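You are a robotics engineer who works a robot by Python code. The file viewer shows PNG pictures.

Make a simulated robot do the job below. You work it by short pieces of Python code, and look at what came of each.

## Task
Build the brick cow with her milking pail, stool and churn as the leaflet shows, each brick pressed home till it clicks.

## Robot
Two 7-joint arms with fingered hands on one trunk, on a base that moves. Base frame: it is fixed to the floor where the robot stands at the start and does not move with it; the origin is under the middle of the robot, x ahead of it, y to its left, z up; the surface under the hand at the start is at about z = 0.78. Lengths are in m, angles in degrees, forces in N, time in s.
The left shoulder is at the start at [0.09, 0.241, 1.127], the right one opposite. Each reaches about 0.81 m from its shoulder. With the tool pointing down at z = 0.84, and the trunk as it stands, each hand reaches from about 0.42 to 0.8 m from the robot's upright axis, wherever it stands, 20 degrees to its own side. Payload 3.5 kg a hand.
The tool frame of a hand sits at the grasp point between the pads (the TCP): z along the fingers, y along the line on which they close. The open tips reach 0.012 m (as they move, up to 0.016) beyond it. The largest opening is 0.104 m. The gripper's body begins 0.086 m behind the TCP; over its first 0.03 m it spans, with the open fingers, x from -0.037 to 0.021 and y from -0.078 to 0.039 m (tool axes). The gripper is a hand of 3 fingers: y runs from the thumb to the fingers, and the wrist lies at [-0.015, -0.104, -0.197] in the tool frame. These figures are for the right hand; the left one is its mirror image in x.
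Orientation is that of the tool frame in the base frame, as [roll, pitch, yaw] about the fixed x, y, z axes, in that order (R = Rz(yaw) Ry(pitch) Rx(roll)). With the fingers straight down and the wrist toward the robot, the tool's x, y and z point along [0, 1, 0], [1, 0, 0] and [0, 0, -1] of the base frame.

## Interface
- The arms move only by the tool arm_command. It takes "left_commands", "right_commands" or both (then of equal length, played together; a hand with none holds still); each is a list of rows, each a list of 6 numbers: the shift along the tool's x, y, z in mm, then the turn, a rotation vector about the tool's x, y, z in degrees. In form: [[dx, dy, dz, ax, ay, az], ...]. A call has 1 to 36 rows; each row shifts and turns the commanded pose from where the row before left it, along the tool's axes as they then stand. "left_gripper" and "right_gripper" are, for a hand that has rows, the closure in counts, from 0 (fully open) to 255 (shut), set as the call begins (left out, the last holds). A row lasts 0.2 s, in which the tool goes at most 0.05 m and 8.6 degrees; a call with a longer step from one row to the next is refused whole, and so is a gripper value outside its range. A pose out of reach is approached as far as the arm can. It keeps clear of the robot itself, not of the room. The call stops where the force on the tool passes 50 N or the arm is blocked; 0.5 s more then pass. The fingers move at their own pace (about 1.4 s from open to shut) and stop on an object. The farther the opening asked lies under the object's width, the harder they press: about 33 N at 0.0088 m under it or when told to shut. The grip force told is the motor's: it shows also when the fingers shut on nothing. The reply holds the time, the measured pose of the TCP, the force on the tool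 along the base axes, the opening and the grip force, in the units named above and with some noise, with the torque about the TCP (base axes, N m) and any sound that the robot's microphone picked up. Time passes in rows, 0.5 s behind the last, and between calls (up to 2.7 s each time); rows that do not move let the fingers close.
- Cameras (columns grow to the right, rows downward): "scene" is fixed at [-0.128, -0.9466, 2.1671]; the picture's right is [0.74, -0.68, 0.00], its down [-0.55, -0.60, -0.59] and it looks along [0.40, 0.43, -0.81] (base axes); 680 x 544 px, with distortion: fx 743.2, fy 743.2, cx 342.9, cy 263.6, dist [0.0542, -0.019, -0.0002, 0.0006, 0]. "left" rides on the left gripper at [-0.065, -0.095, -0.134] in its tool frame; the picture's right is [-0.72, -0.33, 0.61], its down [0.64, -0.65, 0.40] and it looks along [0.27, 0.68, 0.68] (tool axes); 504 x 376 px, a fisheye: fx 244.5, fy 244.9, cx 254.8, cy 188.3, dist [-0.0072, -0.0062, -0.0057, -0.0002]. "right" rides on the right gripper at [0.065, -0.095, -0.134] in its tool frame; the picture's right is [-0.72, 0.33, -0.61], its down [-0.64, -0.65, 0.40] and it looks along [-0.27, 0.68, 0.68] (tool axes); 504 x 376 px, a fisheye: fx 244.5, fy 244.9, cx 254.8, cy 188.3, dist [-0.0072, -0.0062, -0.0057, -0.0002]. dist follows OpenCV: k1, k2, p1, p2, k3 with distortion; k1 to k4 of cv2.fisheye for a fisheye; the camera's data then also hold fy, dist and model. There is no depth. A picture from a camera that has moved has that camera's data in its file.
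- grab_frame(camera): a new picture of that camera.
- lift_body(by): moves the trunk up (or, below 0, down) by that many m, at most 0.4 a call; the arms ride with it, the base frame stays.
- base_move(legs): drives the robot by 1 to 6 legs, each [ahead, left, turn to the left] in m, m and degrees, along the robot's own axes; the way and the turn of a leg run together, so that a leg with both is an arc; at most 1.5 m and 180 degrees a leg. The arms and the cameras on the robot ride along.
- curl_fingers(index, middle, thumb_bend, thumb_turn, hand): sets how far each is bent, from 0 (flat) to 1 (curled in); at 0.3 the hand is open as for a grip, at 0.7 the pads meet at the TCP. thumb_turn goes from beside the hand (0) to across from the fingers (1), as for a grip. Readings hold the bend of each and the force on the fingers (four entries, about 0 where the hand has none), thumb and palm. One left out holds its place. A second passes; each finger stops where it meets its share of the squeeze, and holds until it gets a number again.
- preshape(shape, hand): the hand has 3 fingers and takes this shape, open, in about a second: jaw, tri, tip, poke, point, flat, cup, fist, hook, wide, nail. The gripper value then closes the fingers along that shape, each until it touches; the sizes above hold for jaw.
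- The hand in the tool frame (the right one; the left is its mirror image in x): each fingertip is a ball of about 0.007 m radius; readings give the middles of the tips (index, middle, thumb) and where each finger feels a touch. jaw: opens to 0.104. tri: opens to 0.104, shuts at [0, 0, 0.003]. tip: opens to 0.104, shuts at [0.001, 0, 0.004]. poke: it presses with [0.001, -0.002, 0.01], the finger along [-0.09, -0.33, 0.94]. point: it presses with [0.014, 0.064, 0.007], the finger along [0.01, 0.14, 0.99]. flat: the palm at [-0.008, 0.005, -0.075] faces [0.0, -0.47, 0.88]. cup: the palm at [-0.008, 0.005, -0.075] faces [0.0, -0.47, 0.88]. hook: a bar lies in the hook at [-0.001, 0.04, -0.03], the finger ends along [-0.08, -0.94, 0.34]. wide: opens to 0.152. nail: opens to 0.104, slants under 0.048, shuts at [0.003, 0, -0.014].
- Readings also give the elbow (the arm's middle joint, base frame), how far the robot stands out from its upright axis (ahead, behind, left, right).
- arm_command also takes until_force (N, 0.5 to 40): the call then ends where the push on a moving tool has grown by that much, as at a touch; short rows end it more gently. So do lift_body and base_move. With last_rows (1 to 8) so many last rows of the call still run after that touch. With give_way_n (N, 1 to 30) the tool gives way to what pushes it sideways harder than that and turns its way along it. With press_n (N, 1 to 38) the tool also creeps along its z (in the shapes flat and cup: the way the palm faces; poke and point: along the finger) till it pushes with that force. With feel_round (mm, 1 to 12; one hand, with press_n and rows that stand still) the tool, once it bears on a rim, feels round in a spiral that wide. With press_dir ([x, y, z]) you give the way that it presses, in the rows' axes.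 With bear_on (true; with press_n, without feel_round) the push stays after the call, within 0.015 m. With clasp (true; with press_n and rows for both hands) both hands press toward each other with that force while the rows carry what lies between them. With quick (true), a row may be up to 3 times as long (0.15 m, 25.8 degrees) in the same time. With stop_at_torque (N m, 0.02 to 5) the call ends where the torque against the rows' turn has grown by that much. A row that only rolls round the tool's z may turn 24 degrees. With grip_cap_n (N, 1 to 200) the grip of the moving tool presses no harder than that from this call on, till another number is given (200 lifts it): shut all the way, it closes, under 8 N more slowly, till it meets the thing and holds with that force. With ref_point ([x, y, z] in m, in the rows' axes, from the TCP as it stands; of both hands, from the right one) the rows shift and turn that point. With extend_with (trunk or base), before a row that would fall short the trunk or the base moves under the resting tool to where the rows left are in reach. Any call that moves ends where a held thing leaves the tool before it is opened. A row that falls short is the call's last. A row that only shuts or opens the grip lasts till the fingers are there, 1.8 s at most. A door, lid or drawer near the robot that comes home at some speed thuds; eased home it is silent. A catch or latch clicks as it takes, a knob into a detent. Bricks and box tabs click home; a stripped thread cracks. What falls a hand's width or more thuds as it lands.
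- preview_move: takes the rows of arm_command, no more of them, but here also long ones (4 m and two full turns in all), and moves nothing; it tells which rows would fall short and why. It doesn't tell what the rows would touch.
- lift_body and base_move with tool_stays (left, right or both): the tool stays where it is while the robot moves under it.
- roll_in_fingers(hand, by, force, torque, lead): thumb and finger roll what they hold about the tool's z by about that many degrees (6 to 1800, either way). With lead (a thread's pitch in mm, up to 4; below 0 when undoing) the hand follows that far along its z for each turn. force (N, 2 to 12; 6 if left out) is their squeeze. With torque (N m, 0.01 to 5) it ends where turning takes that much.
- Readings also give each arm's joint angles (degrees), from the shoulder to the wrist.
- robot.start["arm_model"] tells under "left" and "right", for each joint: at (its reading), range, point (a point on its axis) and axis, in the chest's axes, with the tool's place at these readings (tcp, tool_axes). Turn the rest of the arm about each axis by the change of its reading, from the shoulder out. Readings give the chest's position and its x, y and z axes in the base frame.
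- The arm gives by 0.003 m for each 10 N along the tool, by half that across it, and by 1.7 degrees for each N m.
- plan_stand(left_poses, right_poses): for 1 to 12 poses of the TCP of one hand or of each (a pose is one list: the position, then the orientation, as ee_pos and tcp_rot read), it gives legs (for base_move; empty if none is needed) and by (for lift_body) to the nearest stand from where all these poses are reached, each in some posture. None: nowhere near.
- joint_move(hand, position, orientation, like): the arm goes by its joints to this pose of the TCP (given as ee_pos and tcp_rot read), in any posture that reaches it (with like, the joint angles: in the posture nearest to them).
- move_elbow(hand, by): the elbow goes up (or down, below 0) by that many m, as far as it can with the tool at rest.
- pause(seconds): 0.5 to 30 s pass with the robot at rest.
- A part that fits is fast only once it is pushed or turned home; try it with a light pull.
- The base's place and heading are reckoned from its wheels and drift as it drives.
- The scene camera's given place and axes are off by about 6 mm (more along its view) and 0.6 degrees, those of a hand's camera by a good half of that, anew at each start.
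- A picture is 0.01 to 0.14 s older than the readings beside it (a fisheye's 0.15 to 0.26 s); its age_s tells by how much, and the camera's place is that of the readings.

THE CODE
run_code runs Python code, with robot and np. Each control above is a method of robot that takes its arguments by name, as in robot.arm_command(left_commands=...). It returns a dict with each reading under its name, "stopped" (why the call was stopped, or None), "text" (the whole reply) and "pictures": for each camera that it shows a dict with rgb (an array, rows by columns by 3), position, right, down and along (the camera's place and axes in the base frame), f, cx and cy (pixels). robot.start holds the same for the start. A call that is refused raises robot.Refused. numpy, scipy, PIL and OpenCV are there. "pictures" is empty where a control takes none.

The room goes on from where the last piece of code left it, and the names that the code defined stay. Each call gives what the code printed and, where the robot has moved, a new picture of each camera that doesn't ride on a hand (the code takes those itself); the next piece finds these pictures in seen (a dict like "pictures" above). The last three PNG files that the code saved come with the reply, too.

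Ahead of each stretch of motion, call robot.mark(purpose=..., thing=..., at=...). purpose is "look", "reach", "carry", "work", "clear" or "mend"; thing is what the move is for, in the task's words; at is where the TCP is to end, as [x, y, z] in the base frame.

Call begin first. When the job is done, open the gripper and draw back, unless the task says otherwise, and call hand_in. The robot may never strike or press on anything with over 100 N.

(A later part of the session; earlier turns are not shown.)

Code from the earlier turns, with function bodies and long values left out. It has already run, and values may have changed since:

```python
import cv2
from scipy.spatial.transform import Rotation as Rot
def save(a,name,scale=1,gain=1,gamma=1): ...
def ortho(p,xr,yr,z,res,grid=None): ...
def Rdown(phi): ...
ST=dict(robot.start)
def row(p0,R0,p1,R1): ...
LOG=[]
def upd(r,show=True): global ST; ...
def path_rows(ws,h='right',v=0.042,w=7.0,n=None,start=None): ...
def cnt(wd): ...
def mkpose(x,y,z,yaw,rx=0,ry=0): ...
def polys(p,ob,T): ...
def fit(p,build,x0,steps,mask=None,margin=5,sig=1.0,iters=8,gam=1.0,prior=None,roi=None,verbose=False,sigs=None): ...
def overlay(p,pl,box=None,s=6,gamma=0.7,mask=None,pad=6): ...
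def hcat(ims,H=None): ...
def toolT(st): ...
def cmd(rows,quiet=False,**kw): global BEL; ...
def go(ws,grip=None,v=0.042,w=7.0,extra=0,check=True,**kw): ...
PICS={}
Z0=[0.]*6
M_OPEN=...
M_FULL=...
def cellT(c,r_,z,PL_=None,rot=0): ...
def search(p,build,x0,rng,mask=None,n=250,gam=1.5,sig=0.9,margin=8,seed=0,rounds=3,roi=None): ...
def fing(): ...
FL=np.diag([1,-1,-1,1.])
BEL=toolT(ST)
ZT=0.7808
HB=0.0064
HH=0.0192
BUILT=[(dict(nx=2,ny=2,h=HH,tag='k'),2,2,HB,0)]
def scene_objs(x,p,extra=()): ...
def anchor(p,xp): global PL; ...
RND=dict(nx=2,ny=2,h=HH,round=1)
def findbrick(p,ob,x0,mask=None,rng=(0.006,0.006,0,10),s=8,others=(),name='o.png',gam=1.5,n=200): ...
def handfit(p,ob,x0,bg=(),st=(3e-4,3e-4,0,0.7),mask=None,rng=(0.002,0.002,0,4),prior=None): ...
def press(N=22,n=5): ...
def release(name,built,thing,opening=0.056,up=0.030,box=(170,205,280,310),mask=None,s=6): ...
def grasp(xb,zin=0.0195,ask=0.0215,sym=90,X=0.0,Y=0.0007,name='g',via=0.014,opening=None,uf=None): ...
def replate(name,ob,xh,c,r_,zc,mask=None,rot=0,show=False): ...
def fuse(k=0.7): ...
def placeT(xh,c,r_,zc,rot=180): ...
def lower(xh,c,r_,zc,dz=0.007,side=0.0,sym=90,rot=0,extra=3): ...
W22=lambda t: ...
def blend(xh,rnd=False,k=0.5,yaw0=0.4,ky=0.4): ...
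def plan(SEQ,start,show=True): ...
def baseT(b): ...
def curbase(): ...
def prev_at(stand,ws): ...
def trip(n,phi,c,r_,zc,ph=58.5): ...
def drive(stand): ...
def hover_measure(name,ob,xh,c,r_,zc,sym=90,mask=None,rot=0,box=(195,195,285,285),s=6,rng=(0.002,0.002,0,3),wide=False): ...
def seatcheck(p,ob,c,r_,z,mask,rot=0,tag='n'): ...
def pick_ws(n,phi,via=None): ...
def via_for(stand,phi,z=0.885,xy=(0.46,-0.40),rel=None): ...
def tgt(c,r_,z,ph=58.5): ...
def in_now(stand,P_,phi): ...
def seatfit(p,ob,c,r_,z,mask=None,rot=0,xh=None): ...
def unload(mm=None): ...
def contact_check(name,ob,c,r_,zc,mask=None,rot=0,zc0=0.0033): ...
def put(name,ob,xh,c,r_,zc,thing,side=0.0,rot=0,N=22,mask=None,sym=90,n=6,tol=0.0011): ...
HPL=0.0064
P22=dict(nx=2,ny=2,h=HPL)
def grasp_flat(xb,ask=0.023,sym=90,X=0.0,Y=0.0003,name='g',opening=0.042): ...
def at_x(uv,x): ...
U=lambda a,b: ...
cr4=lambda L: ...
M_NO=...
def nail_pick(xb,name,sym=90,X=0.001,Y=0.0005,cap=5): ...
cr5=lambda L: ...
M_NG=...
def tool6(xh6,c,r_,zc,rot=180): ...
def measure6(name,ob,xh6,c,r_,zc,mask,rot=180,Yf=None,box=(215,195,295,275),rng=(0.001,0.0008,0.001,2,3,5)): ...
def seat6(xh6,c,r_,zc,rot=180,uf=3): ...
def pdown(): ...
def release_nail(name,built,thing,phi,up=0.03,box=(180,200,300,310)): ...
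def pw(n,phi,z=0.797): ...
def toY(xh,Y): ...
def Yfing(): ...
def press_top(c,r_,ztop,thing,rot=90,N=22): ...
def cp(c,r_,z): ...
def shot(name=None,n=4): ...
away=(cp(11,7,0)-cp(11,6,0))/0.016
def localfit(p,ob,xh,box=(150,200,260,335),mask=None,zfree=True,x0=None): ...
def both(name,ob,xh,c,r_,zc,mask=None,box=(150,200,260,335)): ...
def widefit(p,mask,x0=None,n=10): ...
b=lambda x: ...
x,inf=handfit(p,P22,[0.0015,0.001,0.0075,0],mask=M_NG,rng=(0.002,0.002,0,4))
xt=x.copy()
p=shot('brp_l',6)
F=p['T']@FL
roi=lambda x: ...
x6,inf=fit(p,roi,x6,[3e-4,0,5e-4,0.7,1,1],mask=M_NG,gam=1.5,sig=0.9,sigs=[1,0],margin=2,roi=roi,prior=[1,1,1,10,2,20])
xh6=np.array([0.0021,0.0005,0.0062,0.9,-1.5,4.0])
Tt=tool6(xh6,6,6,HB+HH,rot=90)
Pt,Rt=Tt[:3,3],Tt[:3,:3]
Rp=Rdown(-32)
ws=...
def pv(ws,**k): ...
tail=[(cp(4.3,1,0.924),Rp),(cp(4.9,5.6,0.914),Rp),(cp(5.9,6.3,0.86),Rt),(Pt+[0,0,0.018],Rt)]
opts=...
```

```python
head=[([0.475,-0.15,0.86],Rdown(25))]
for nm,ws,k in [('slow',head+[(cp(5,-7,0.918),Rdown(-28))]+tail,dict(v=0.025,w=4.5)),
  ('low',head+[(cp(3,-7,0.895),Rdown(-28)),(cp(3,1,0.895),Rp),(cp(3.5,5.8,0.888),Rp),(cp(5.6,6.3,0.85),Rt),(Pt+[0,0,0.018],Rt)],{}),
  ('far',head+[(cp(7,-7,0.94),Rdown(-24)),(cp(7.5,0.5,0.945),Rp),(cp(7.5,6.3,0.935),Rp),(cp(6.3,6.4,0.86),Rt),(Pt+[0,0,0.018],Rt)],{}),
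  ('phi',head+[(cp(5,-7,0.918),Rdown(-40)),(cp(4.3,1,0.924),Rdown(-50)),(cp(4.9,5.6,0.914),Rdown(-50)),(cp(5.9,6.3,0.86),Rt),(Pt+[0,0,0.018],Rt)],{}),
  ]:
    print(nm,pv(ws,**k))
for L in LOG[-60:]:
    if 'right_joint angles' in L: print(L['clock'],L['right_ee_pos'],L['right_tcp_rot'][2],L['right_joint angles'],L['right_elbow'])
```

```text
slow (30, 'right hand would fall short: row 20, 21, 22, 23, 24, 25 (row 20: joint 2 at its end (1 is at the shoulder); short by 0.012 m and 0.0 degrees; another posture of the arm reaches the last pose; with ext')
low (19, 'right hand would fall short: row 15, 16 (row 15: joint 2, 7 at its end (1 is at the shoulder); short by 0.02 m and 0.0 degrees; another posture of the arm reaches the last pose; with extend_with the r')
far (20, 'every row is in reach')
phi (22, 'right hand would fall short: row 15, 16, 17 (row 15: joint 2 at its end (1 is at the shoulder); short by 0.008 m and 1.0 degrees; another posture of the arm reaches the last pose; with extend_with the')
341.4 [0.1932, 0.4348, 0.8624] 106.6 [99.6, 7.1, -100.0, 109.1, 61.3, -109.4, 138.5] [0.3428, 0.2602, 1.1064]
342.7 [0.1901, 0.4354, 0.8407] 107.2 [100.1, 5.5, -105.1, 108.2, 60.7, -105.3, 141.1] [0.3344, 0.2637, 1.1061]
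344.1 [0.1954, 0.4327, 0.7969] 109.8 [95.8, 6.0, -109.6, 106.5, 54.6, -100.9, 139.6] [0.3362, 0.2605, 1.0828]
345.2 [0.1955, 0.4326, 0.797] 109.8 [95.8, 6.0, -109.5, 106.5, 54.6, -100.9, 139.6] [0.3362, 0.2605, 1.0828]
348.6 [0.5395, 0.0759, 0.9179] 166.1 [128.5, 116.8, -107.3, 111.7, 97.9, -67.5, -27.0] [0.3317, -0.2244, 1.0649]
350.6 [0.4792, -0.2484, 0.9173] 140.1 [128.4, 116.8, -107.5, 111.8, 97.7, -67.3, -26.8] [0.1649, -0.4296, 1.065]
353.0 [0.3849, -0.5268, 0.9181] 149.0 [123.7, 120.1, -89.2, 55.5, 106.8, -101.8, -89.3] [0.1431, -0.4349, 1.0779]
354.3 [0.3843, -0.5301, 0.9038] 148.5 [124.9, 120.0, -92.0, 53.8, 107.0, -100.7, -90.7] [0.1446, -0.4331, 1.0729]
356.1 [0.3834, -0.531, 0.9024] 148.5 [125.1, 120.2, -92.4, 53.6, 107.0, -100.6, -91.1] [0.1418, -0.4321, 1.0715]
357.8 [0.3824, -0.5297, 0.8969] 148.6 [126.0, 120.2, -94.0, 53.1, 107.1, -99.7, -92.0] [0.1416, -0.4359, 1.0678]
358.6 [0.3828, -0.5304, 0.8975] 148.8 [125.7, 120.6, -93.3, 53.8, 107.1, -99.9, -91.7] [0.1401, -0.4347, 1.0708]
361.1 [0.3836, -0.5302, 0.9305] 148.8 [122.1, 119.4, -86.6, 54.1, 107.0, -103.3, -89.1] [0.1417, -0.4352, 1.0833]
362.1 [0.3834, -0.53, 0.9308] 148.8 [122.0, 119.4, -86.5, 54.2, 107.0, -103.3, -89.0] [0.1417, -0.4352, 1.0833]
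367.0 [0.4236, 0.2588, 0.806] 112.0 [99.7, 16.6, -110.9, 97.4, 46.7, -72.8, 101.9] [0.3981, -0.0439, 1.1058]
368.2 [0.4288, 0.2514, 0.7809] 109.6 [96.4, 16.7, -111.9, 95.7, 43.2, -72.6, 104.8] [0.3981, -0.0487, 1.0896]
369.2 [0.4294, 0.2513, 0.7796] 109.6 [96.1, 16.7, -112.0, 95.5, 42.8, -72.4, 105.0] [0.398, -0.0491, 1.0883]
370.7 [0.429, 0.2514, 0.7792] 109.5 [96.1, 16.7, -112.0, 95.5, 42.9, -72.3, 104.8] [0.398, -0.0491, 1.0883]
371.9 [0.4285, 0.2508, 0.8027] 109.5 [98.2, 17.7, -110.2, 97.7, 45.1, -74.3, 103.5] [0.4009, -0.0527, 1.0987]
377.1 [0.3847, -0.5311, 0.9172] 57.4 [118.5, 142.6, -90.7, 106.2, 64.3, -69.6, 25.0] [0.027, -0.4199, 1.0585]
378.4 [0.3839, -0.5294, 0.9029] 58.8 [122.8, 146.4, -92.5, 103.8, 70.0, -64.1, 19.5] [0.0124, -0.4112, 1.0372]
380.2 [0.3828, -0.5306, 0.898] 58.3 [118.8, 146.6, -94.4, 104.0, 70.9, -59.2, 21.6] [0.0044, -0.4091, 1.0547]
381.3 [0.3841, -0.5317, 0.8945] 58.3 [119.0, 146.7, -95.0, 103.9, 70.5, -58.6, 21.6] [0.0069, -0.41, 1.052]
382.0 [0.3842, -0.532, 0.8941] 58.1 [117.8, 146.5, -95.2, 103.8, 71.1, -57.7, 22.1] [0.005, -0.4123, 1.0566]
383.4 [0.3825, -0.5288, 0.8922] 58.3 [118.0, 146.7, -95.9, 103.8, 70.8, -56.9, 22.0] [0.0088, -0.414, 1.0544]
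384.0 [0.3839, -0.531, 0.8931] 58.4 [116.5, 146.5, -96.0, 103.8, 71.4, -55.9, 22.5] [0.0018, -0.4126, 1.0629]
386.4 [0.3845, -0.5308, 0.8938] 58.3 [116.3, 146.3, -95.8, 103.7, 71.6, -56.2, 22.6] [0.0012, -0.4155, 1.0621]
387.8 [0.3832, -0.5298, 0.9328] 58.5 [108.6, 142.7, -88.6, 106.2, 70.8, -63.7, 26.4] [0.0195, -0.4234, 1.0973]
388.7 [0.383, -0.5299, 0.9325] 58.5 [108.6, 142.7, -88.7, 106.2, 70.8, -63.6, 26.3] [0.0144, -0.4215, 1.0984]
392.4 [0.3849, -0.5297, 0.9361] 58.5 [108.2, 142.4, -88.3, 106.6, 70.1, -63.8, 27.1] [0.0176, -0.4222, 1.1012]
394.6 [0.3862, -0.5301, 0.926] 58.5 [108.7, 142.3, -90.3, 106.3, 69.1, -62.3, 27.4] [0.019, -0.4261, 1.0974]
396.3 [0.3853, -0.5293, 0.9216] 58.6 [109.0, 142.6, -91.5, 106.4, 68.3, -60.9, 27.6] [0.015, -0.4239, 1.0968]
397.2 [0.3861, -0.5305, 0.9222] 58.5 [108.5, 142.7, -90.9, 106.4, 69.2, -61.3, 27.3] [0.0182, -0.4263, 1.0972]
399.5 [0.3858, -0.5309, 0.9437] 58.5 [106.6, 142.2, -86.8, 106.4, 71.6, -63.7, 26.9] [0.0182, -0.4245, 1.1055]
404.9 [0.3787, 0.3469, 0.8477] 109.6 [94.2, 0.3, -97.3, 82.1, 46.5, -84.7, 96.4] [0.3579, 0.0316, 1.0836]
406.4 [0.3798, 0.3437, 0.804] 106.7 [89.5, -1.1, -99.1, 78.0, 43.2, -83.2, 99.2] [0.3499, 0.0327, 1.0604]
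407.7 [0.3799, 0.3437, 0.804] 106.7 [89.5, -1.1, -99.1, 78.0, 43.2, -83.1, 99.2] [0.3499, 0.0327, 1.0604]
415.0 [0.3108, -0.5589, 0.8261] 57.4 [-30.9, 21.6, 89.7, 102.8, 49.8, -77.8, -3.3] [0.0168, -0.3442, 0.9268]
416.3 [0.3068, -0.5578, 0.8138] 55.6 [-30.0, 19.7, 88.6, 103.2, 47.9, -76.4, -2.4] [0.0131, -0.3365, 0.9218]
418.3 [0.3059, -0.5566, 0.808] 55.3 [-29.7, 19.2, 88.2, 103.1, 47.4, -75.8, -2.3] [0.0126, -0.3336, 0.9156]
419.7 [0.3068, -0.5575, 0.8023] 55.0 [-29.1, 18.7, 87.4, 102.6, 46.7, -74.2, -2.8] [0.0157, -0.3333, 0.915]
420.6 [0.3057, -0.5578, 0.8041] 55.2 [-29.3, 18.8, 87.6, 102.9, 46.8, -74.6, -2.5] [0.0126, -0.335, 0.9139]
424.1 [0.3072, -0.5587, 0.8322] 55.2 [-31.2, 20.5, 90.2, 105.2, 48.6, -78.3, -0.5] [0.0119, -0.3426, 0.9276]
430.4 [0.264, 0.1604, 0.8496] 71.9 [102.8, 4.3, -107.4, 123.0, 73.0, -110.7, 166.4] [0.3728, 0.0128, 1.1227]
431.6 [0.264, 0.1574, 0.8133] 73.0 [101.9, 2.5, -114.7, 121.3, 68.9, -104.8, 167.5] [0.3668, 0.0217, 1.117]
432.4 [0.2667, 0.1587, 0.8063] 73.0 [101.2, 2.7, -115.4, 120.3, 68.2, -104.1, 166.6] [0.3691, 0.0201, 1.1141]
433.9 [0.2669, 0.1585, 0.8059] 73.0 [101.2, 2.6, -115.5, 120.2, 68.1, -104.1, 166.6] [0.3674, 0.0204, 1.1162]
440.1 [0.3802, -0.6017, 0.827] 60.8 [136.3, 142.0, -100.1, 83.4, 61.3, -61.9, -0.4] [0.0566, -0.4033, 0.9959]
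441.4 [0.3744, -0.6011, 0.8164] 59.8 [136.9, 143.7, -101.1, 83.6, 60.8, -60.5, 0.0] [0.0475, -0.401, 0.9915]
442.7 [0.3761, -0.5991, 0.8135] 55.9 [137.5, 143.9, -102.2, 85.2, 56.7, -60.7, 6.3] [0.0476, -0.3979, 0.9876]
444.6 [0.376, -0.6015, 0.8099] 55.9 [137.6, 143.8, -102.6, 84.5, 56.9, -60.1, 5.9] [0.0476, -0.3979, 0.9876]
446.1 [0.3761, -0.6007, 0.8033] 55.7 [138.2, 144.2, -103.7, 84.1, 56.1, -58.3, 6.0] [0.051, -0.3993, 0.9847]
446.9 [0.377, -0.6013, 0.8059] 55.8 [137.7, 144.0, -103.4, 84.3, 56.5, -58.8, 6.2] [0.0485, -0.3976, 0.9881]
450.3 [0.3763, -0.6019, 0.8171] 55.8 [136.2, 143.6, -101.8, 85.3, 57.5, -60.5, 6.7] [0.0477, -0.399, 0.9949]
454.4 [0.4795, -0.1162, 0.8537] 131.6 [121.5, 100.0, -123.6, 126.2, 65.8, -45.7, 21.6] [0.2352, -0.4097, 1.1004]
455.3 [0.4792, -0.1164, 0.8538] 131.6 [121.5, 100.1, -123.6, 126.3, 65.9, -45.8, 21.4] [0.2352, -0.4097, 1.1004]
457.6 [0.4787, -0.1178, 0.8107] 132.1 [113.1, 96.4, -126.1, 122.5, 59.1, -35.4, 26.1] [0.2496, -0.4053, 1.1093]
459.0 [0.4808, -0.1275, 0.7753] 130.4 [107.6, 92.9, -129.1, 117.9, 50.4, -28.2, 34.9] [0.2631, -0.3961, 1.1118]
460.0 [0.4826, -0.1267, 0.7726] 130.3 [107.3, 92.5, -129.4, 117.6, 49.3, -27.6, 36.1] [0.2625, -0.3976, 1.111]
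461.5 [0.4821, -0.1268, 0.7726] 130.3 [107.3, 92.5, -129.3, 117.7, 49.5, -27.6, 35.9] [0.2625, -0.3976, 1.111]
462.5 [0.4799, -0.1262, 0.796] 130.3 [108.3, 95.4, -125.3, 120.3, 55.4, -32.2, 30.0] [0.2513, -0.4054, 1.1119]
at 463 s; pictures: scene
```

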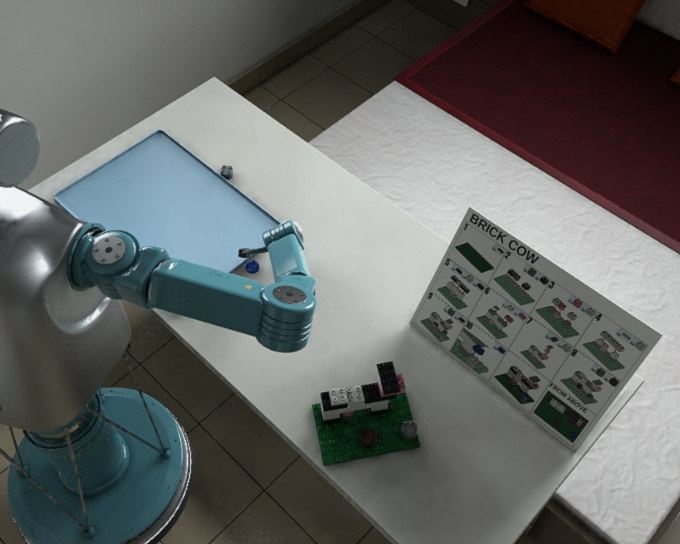

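```python
far=head+[(cp(7,-7,0.94),Rdown(-24)),(cp(7.5,0.5,0.945),Rp),(cp(7.5,6.3,0.935),Rp),(cp(6.3,6.4,0.86),Rt),(Pt+[0,0,0.018],Rt)]
rows=path_rows(far,start=(BEL[:3,3],BEL[:3,:3]))
def extra_rows(poses,p,R):
    out=[]
    for T in poses:
        out.append(row(p,R,T[:3,3],T[:3,:3])); p,R=T[:3,3],T[:3,:3]
    return out
for nm,mods in [('lean',[(0,0,0,0,0,0),(0,0,0,0,0,8),(0,0,0,0,0,15),(0,0,0,0,0,8),(0,0,0,0,0,0),(0,0,0,0,0,-8),(0,0,0,0,0,-12)]),('rx',[(0,0,0,0,0,0),(0,0,0,0,6,0),(0,0,0,0,0,0),(0,0,0,0,-6,0)]),('yaw',[(0,0,0,0,0,0),(0,0,0,7,0,0),(0,0,0,0,0,0),(0,0,0,-7,0,0)]),('xyz',[(0,0,0,0,0,0),(0,0,0.015,0,0,0),(0.008,0.008,0,0,0,0),(-0.008,0.008,0,0,0,0),(-0.008,-0.008,0,0,0,0),(0.008,-0.008,0,0,0,0),(0,0,-0.04,0,0,0),(0,0,-0.06,0,0,0)])]:
    ex=extra_rows([tool6(xh6+np.array(m),6,6,HB+HH,rot=90) for m in mods],far[-1][0],far[-1][1])
    print(nm,len(rows),robot.preview_move(right_commands=rows+ex)['text'].split('\n')[0][:260])
```

```text
lean 20 every row is in reach
rx 20 every row is in reach
yaw 20 every row is in reach
xyz 20 every row is in reach
at 463 s; pictures: scene
```

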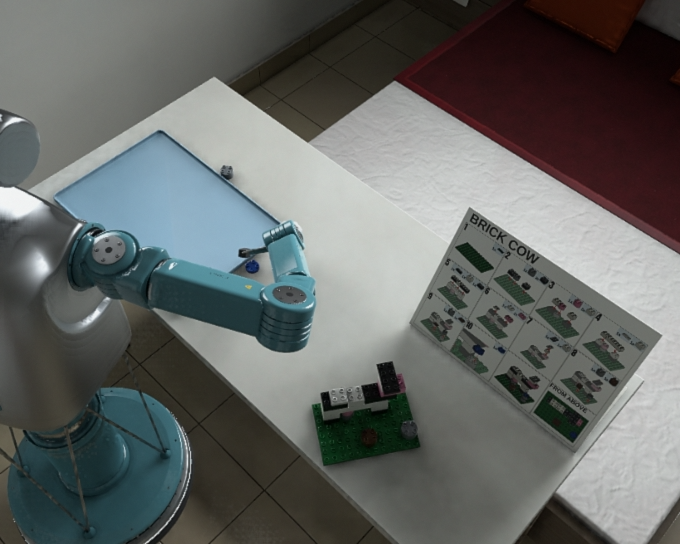

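```python
print('hand top leans away from cow by',(-Rt[:,2]@away)*110,'mm')
far=head+[(cp(7,-7,0.94),Rdown(-24)),(cp(7.5,0.5,0.947),Rp),(cp(7.4,6.3,0.937),Rp),(cp(6.3,6.7,0.865),Rt),(Pt+0.002*away+[0,0,0.018],Rt)]
go(far,extra=3,v=0.038); fuse(); fing(); print(ST['right_touch'],Yfing(),ST['right_joint angles'])
x6,rel=measure6('brp_over',P22,xh6,6,6,HB+HH,M_NG,rot=90,Yf=0.0006,box=(195,180,305,290))
```

```text
hand top leans away from cow by 7.695920896329107 mm
t 469.1 stop None p [0.3096, -0.5672, 0.8198] [-178.6, -3.6, 56.9] p-bel [2.7, -2.6, 1.7] F [0.2, 0.1, -0.3] T [-0.04, -0.02, 0.0] w 0.0261 4.6 {'right_mean force': [0.32, -0.09, 0.16], 'right_touch': [[-0.0002, 0.0154, -0.0089], None, [-0.0014, -0.0166, -0.0072]]}
tips [[2.1, 19.7, -14.9], [-8.4, -2.7, -56.4], [1.4, -21.7, -14.5]] ff [4.2, 0.0, 0.0, 0.1, 4.2, 0.0] bend [0.71, 1.0, 0.5, 1.0]
[[-0.0002, 0.0154, -0.0089], None, [-0.0014, -0.0166, -0.0072]] 0.0008000000000000004 [69.3, 136.8, -118.8, 97.7, 127.4, -3.9, -5.6]
plate [  0.3241  -0.5339   0.7813 -32.0093] 0.0668
hand [1.37 0.6  5.85] [ 0.9 -3.1 11.9] 0.011
rel [-2.72 -3.84 18.37] [-1.8  8.2  0.1]
at 469 s; pictures: scene, o.png
```

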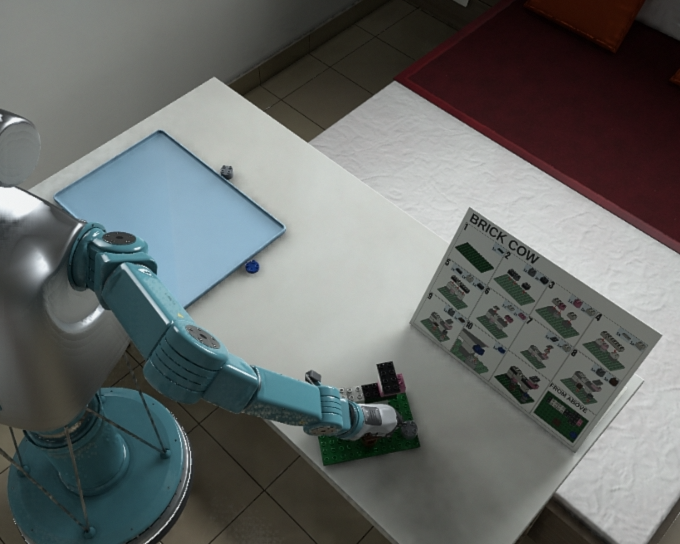

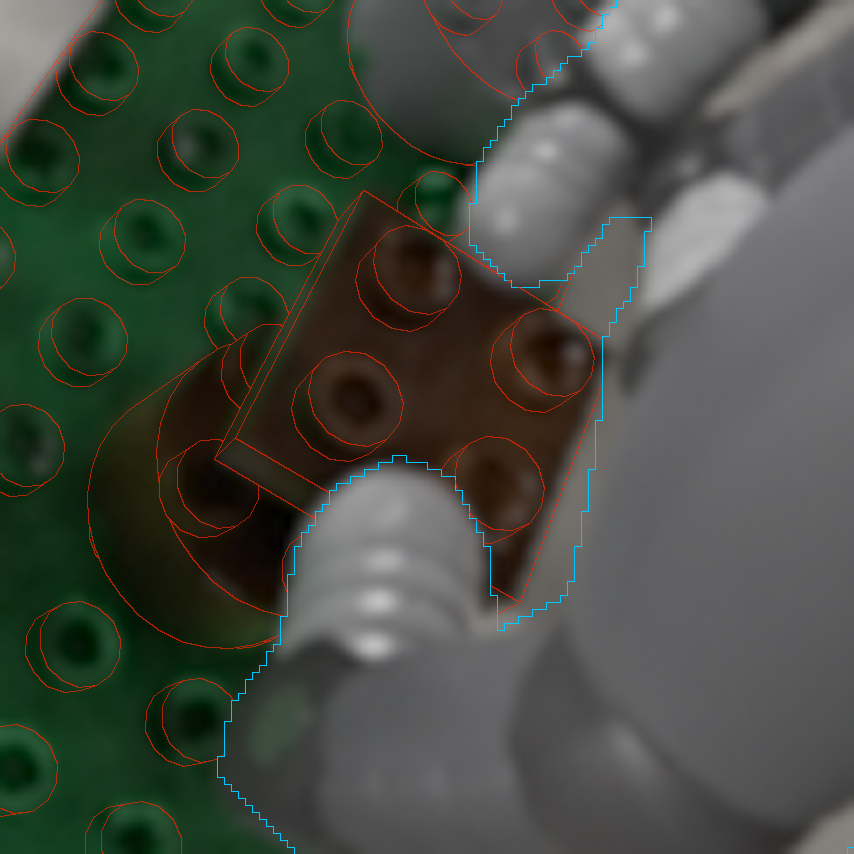

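```python
xh6=np.array([0.0015,0.0006,0.0060,0.9,-2.0,10.0])
Tt=tool6(xh6,6,6,HB+HH,rot=90)
go([(Tt[:3,3]+[0,0,0.009],Tt[:3,:3])],v=0.008,w=3.0,extra=3); fuse(); fing(); print(ST['right_touch'],Yfing(),ST['right_joint angles'])
GAIN=1.6
x6,rel=measure6('brp_low',P22,xh6,6,6,HB+HH,M_NG,rot=90,Yf=0.0007,box=(195,180,305,290))
```

```text
t 470.6 stop None p [0.3077, -0.5613, 0.8106] [-177.9, -10.0, 56.7] p-bel [0.5, 0.3, 1.4] F [-0.1, 0.7, 0.6] T [0.01, -0.01, 0.0] w 0.0261 5.2 {'right_mean force': [-0.07, -0.19, -0.05], 'right_touch': [[-0.0006, 0.0152, -0.0091], None, [-0.0015, -0.0168, -0.0062]]}
tips [[2.1, 19.7, -14.9], [-8.4, -2.7, -56.4], [1.4, -21.7, -14.5]] ff [4.2, 0.0, 0.0, 0.1, 4.1, 0.0] bend [0.71, 1.0, 0.5, 1.0]
[[-0.0006, 0.0152, -0.0091], None, [-0.0015, -0.0168, -0.0062]] 0.0009000000000000002 [83.7, 141.3, -120.0, 93.4, 127.0, -14.5, -11.5]
plate [  0.3242  -0.5343   0.7813 -32.1104] 0.1179
hand [1.3  0.7  6.09] [-0.1 -3.8 11.3] 0.0147
rel [0.47 0.2  9.54] [-1.8  1.3 -0.9]
at 471 s; pictures: scene, o.png
```

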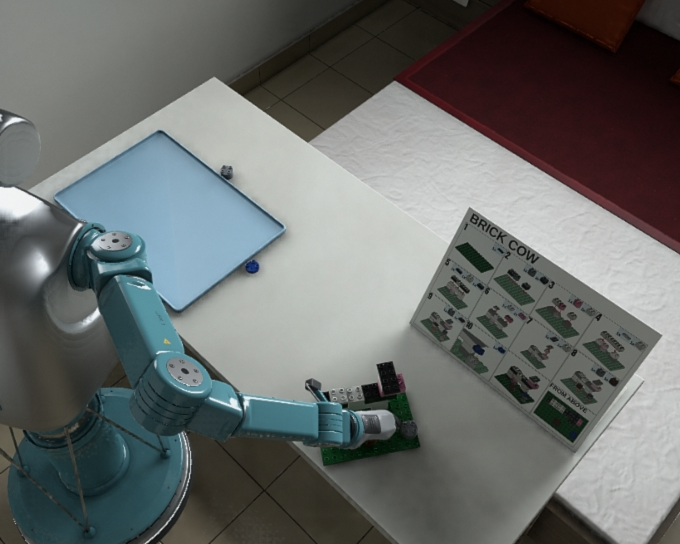

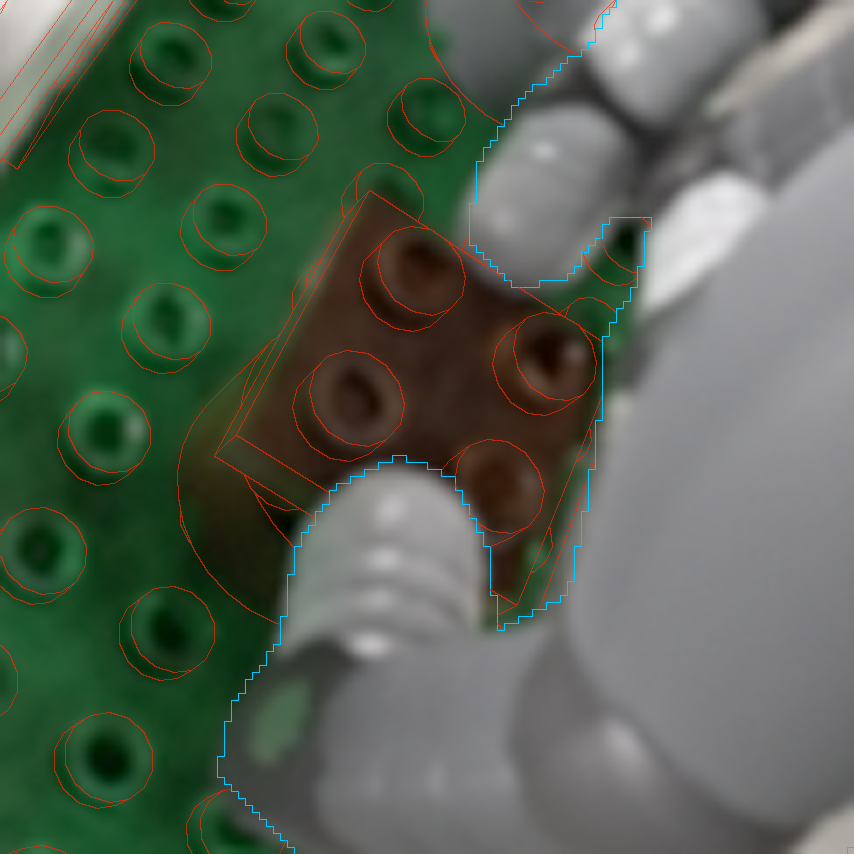

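```python
xh6=np.array([0.00135,0.0007,0.00605,0.4,-2.5,10.8])
seat6(xh6,6,6,HB+HH,rot=90)
robot.mark(purpose='work',thing='brown thin plate (stool seat)',at=[float(v) for v in BEL[:3,3]-[0,0,0.004]])
r=cmd([Z0]*4,press_n=7,press_dir=pdown()); fing()
x6,rel=measure6('brp_p1',P22,xh6,6,6,HB+HH,M_NG,rot=90,Yf=Yfing()-0.0002,box=(195,180,305,290))
```

```text
seat: stopped in row 8 ( h0 9.5 F [0.4, -0.3, -0.2] heard None [[-0.0015, 0.0157, -0.0095], None, [-0.0012, -0.0173, -0.0069]]
tips [[2.1, 19.7, -14.9], [-8.4, -2.7, -56.4], [1.4, -21.7, -14.5]] ff [4.1, 0.0, 0.0, 0.1, 4.8, 0.0] bend [0.71, 1.0, 0.5, 1.0]
t 473.6 stop None p [0.3075, -0.5623, 0.8025] [-177.4, -10.9, 57.0] p-bel [-0.4, -1.7, -1.8] F [-0.6, 0.9, 7.1] T [0.02, 0.03, 0.01] w 0.0265 4.6 {'right_mean force': [-0.16, 0.1, 4.82], 'right_touch': [[-0.0009, 0.0151, -0.0094], None, [-0.0008, -0.0166, -0.0071]]}
tips [[2.1, 19.7, -14.9], [-8.4, -2.7, -56.4], [2.5, -22.4, -15.0]] ff [6.3, 0.0, 0.1, 0.0, 8.3, 0.0] bend [0.71, 1.0, 0.5, 1.0]
plate [  0.3246  -0.5349   0.7813 -32.0909] 0.1217
hand [1.72 0.85 7.56] [-0.4 -4.4 10.8] 0.0142
rel [-0.    0.48  3.37] [-1.8 -0.1 -0.8]
at 474 s; pictures: scene, o.png
```

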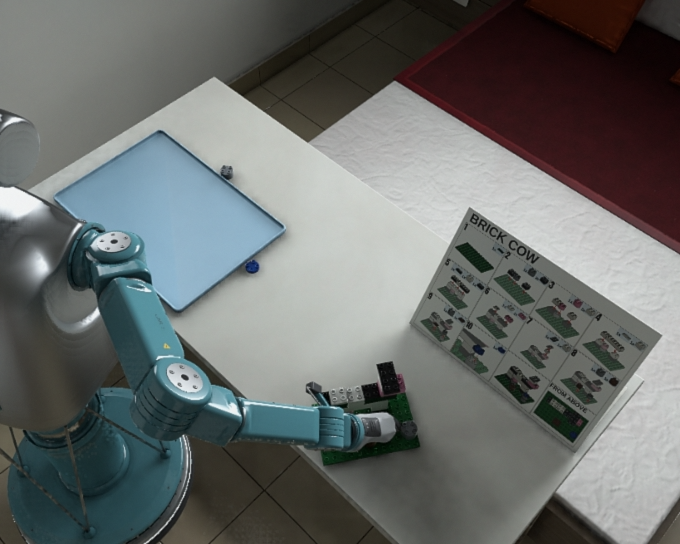

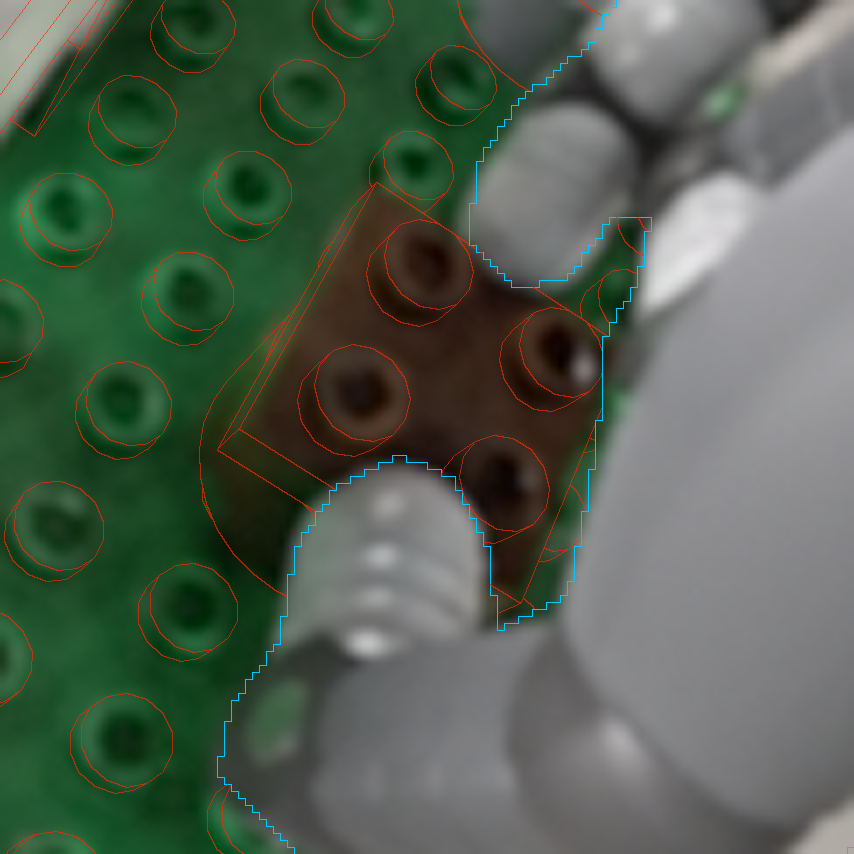

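```python
r=cmd([Z0]*6,press_n=20,press_dir=pdown(),grip_cap_n=16,right_gripper=255); fing(); print(r.get('heard'))
x6,rel=measure6('brp_p2',P22,x6,6,6,HB+HH,M_NG,rot=90,Yf=Yfing()-0.0002,box=(195,180,305,290),rng=(0.001,0.0008,0.003,2,3,5))
```

```text
t 475.0 stop None p [0.3062, -0.5609, 0.7967] [-177.7, -10.9, 57.0] p-bel [-1.3, 1.4, -5.3] F [-1.3, 3.1, 20.3] T [-0.02, 0.13, 0.04] w 0.0263 15.7 {'right_mean force': [-1.4, 1.56, 13.39], 'right_touch': [[0.0017, 0.015, -0.0136], None, [0.0003, -0.0152, -0.0104]]}
tips [[2.8, 18.9, -14.9], [-8.0, -3.2, -58.3], [2.1, -22.8, -16.3]] ff [22.9, 0.0, 0.0, 0.0, 25.7, 0.0] bend [0.72, 1.0, 0.5, 1.0]
None
plate [  0.3239  -0.5335   0.7804 -32.0201] 0.1208
hand [ 2.74  0.83 11.38] [ 0.2 -4.9 11.5] 0.0207
rel [-0.04  0.85  2.39] [-2.7  0.6 -0.4]
at 475 s; pictures: scene, o.png
```

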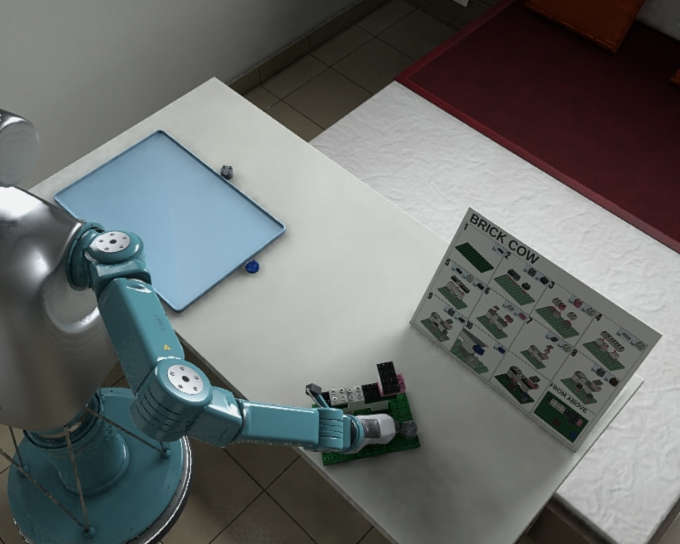

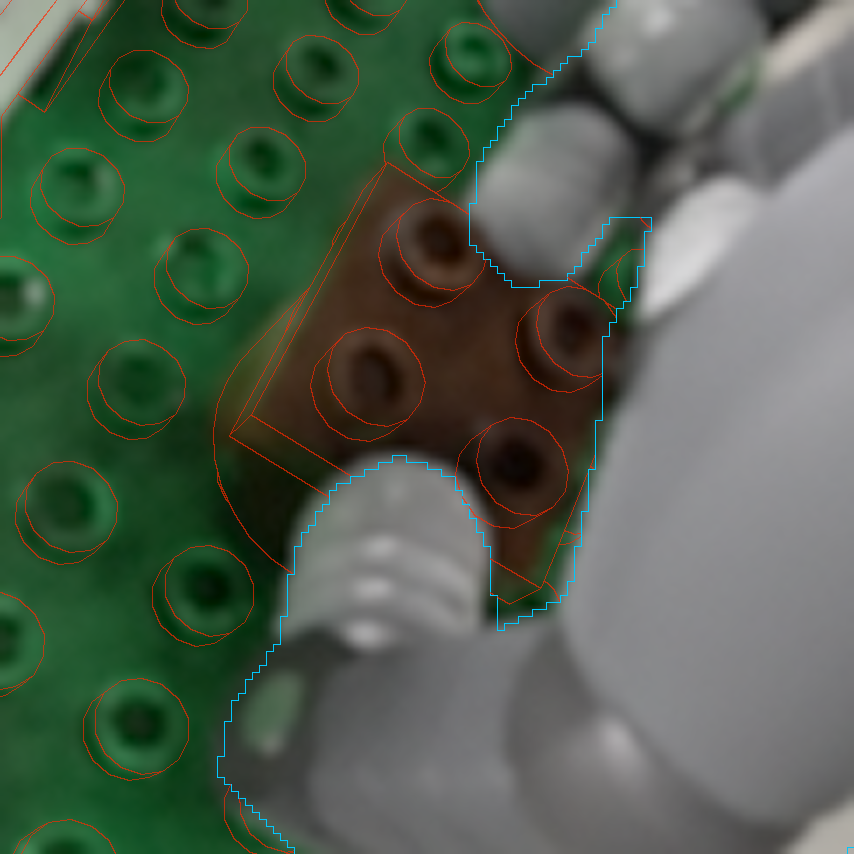

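```python
robot.mark(purpose='work',thing='brown thin plate (stool seat)',at=[float(v) for v in cp(6,6,0.824)])
f=ST['right_contact_force'][2]
u=list(map(float,BEL[:3,:3].T@[0,0,0.36*f/2]))+[0,0,0]; cmd([u]*2,quiet=True,grip_cap_n=6,right_gripper=255); BEL[:]=toolT(ST); print(ST['right_contact_force'])
p0=BEL[:3,3].copy()
rows=[Z0,Z0,Z0]+path_rows([(p0+[0,0,0.014],BEL[:3,:3]),(cp(6,6.1,0.843),Rdown(-32))],v=0.015,w=5,start=(p0,BEL[:3,:3]))
print(robot.preview_move(right_commands=rows)['text'][:150])
cmd(rows,right_gripper=cnt(0.044),grip_cap_n=200); BEL[:]=toolT(ST)
r=upd(robot.preshape(shape='jaw',hand='right'),show=False); BEL[:]=toolT(ST); fing(); print(ST['right_ee_pos'],ST['right_contact_force'],ST['right_joint angles'])
p=shot('brp_free',6)
xp,b=seatfit(p,P22,6,6,HB+HH,mask=M_FULL,rot=0)
save(overlay(p,[q for o,T in scene_objs(xp,p,[(P22,cellT(6,6,HB+HH+0.0024,xp))]) for q in polys(p,o,T)],box=(175,200,290,310),s=7,mask=M_FULL),'o.png')
```

```text
[-0.1, 0.5, 5.9]
every row is in reach
right fingertips at the last pose, as now bent (base frame): [[0.325, -0.571, 0.854], [0.301, -0.568, 0.9], [0.289, -0.549, 0.85
t 479.4 stop None p [0.3078, -0.5627, 0.8398] [179.8, -0.2, 57.9] p-bel [1.7, -0.7, -3.2] F [0.0, 0.0, 0.6] T [-0.01, -0.01, 0.0] w 0.0434 0.1 {}
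tips [[5.5, 58.0, 2.7], [-11.0, 54.6, 4.2], [1.0, -57.6, 2.1]] ff [0.1, 0.1, 0.0, 0.1, 0.0, 0.0] bend [0.31, 0.34, 0.35, 0.98]
[0.3076, -0.5628, 0.8397] [0.8, 0.7, 0.0] [59.3, 137.6, -115.8, 102.9, 125.2, 2.2, -1.0]
plate [  0.3257  -0.5333   0.7811 -31.961 ]
off [0.   0.   0.25] [0.] 0.0113
off [-0.06 -0.57  0.  ] [-1.82] 0.0106
tool above home plane 33.0
at 481 s; pictures: scene, o.png
```

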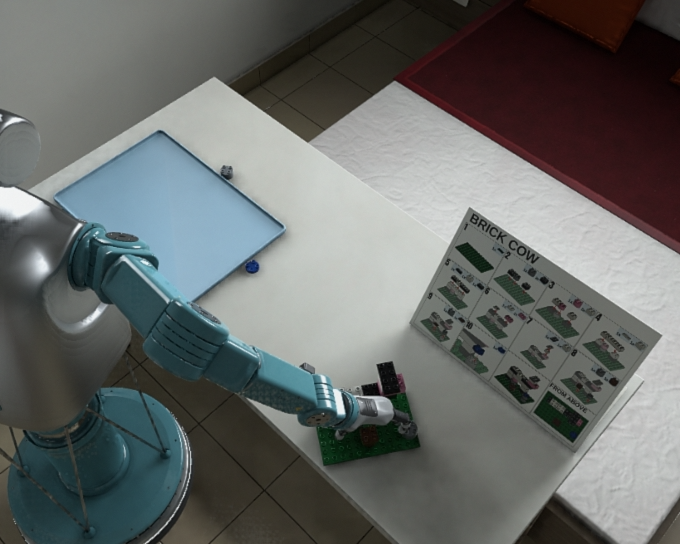

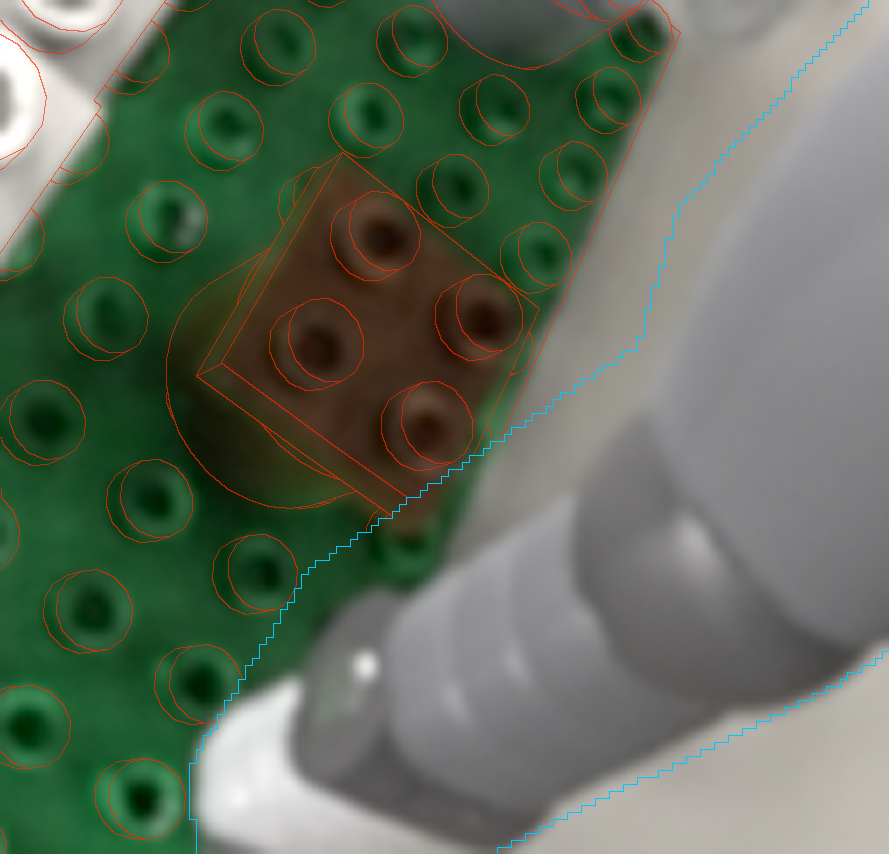

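```python
anchor(p,xp); GAIN=1.0
def press_top2(c,r_,ztop,thing,rot=90,N=23):
    Tt=cellT(c,r_,ztop+0.0044+0.012,rot=rot)@mkpose(0.001,0,0,0)@FL
    robot.mark(purpose='work',thing=thing,at=[float(v) for v in Tt[:3,3]])
    print('target',Tt[:3,3],'now',BEL[:3,3])
    rows=path_rows([(Tt[:3,3]+[0,0,0.007],Tt[:3,:3])],start=(BEL[:3,3],BEL[:3,:3]),n=4)
    cmd([Z0]*4+rows,right_gripper=cnt(0.003),quiet=True); fing()
    r=cmd([[0,0,2.0,0,0,0]]*8,until_force=3,quiet=True); print('touch',(r['stopped'] or '')[:18],r['right_ee_pos'],r['right_contact_force'],r.get('right_touch'),r.get('heard'))
    return press(N,6)
r=press_top2(6,6,HB+HH+HPL,'brown thin plate (stool seat)'); print(r.get('heard'))
p=shot('brp_top'); save(cv2.resize(np.clip(p['rgb'][170:320,170:320],0,255).astype(np.uint8),None,fx=5,fy=5,interpolation=cv2.INTER_CUBIC),'a.png')
```

```text
target [ 0.30932815 -0.55961162  0.8292    ] now [ 0.3076     -0.5628      0.83941166]
tips [[4.8, 29.8, 8.2], [-10.4, -2.2, -2.5], [4.0, 19.0, -10.5]] ff [0.0, 0.0, 0.0, 0.1, 0.1, 0.0] bend [0.48, 0.74, 0.84, 1.0]
touch stopped in row 6 ( [0.3074, -0.5584, 0.8293] [-0.5, -1.1, 0.1] None None
t 490.9 stop None p [0.3085, -0.5614, 0.8273] [179.2, 0.3, 57.8] p-bel [1.1, -3.0, -2.0] F [-0.3, 0.2, 23.2] T [0.05, -0.07, -0.01] w 0.0026 0.0 {'right_mean force': [0.24, -0.22, 17.59], 'right_touch': [[0.0103, 0.008, 0.0103], [-0.0072, 0.0071, 0.0117], [-0.0031, -0.0123, 0.0101]], 'heard': 'click'}
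tips [[5.7, 8.2, 4.4], [-11.0, 7.8, 4.9], [0.1, -10.3, 3.3]] ff [12.2, 2.5, 0.0, 0.1, 10.7, 0.1] bend [0.7, 0.7, 0.69, 1.0]
click
at 491 s; pictures: scene, a.png
```

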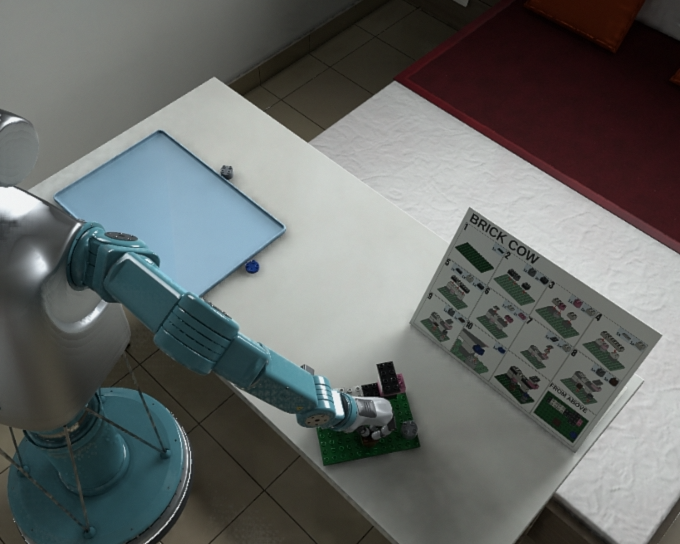

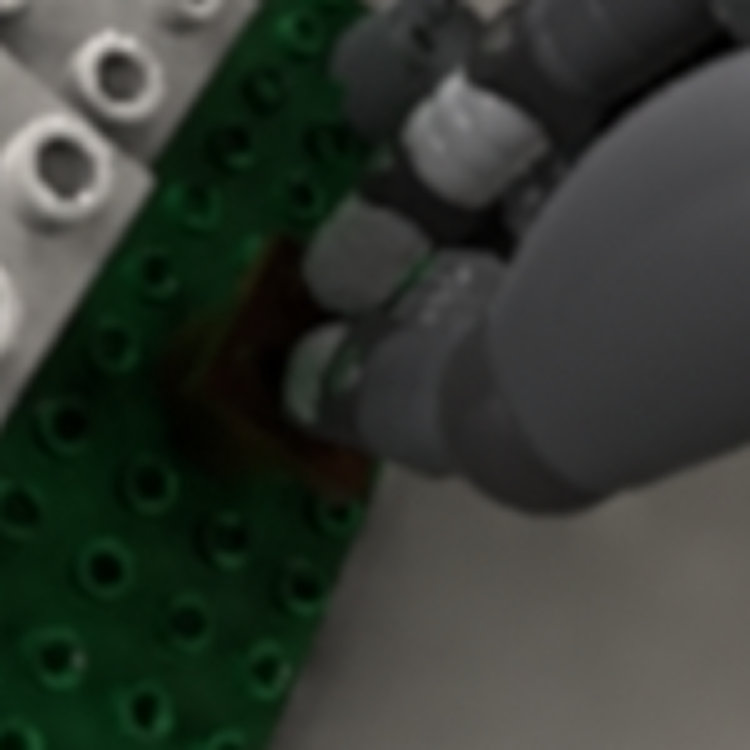

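```python
robot.mark(purpose='clear',thing='stool',at=[float(v) for v in BEL[:3,3]+[0,0,0.02]])
unload()
cmd([[0,0,-4,0,0,0],[0,0,-6,0,0,0],[0,0,-5,0,0,0],[0,0,-3,0,0,0],Z0],right_gripper=cnt(0.056)); BEL[:]=toolT(ST); fing()
GAIN=1.6; p=shot('brp_done',6); GAIN=1.0
xp,b=seatfit(p,P22,6,6,HB+HH,mask=M_OPEN,rot=0)
BUILT.append(({**P22,'tag':'b'},6,6,HB+HH,0))
save(overlay(p,[q for o,T in scene_objs(xp,p) for q in polys(p,o,T)],box=(170,195,290,310),s=7,mask=M_OPEN),'o.png'); anchor(p,xp)
ims=[]
for k in ('g3h','brp_hov'):
    ims.append(ortho(PICS[k],(0.48,0.60),(0.12,0.26),ZT+0.012,0.00025,grid=0.02))
save(hcat(ims),'b.png')
```

```text
t 493.0 stop None p [0.3082, -0.5592, 0.8449] [-179.9, 0.3, 57.8] p-bel [-1.7, -1.5, -1.3] F [0.0, -0.4, 0.2] T [0.03, 0.02, -0.02] w 0.0546 0.1 {}
tips [[6.2, 34.8, 4.3], [-11.3, 34.9, 4.4], [0.2, -36.1, 2.9]] ff [0.1, 0.0, 0.0, 0.1, 0.0, 0.0] bend [0.49, 0.48, 0.49, 1.0]
plate [  0.3257  -0.5335   0.7832 -31.988 ]
off [ 0.    0.   -0.11] [0.] 0.0104
off [-0.3  -0.18  0.  ] [-1.12] 0.01
tool above home plane 36.1
at 493 s; pictures: scene, o.png, b.png
```

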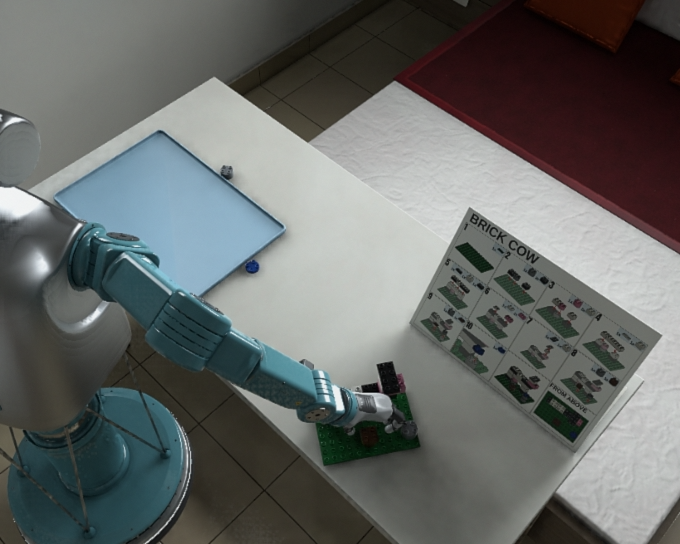

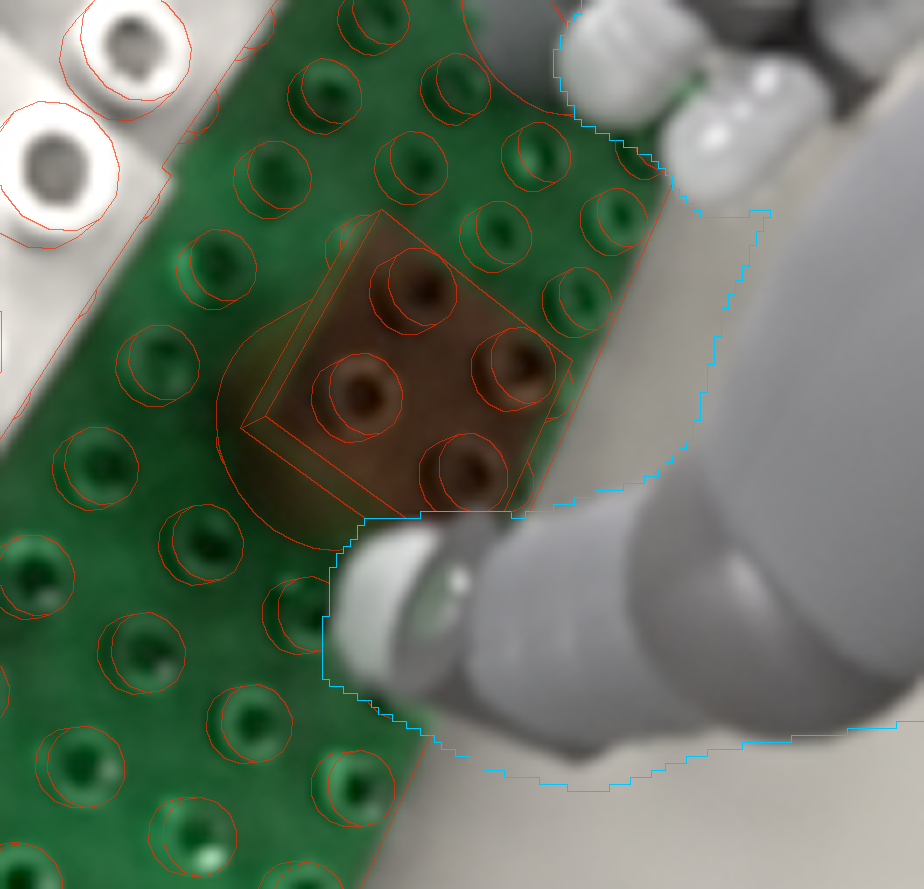

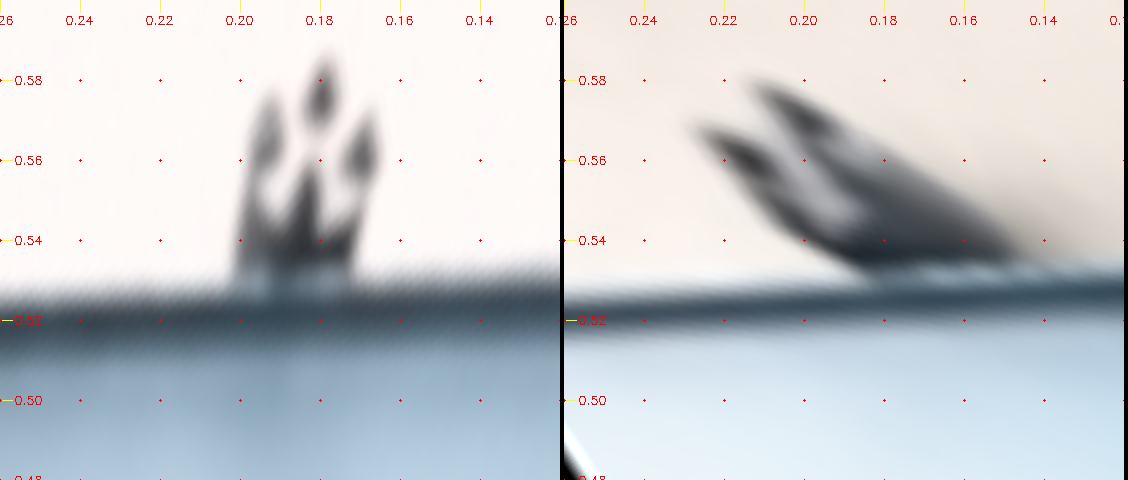

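```python
for k,m in (('g3h',M_OPEN),('brp_hov',M_NO)):
    xg2=findbrick(PICS[k],RND,[0.547,0.18,ZT,38],mask=m,rng=(0.01,0.012,0,20),n=400,s=12,name=k+'.png')
Rp=Rdown(-32)
for phi in (78,):
    ws=[(cp(6.3,6.5,0.875),Rp),(cp(7.4,6.3,0.94),Rp),(cp(7.5,0.5,0.953),Rdown(-28)),([0.47,-0.30,0.93],Rdown(5)),([0.53,0.0,0.89],Rdown(52)),([0.547,0.178,0.845],Rdown(phi)),([0.547,0.178,0.797],Rdown(phi))]
    print(pv(ws))
```

```text
brick [ 0.5467  0.1846  0.7808 36.8524] rms 0.1156 sd [3.000e-04 1.000e-04 0.000e+00 7.668e-01]
brick [ 0.5475  0.1828  0.7808 37.9428] rms 0.1071 sd [2.0000e-04 4.0000e-04 0.0000e+00 1.0942e+00]
(25, 'right hand would fall short: row 7, 8, 9, 10, 11, 12, 13, 14, 15, 16, 17, 18, 19 (row 7: joint 1, 2 at its end (1 is at the shoulder); short by 0.032 m and 4.0 degrees; another posture of the arm reac')
at 493 s; pictures: scene, g3h.png, brp_hov.png
```

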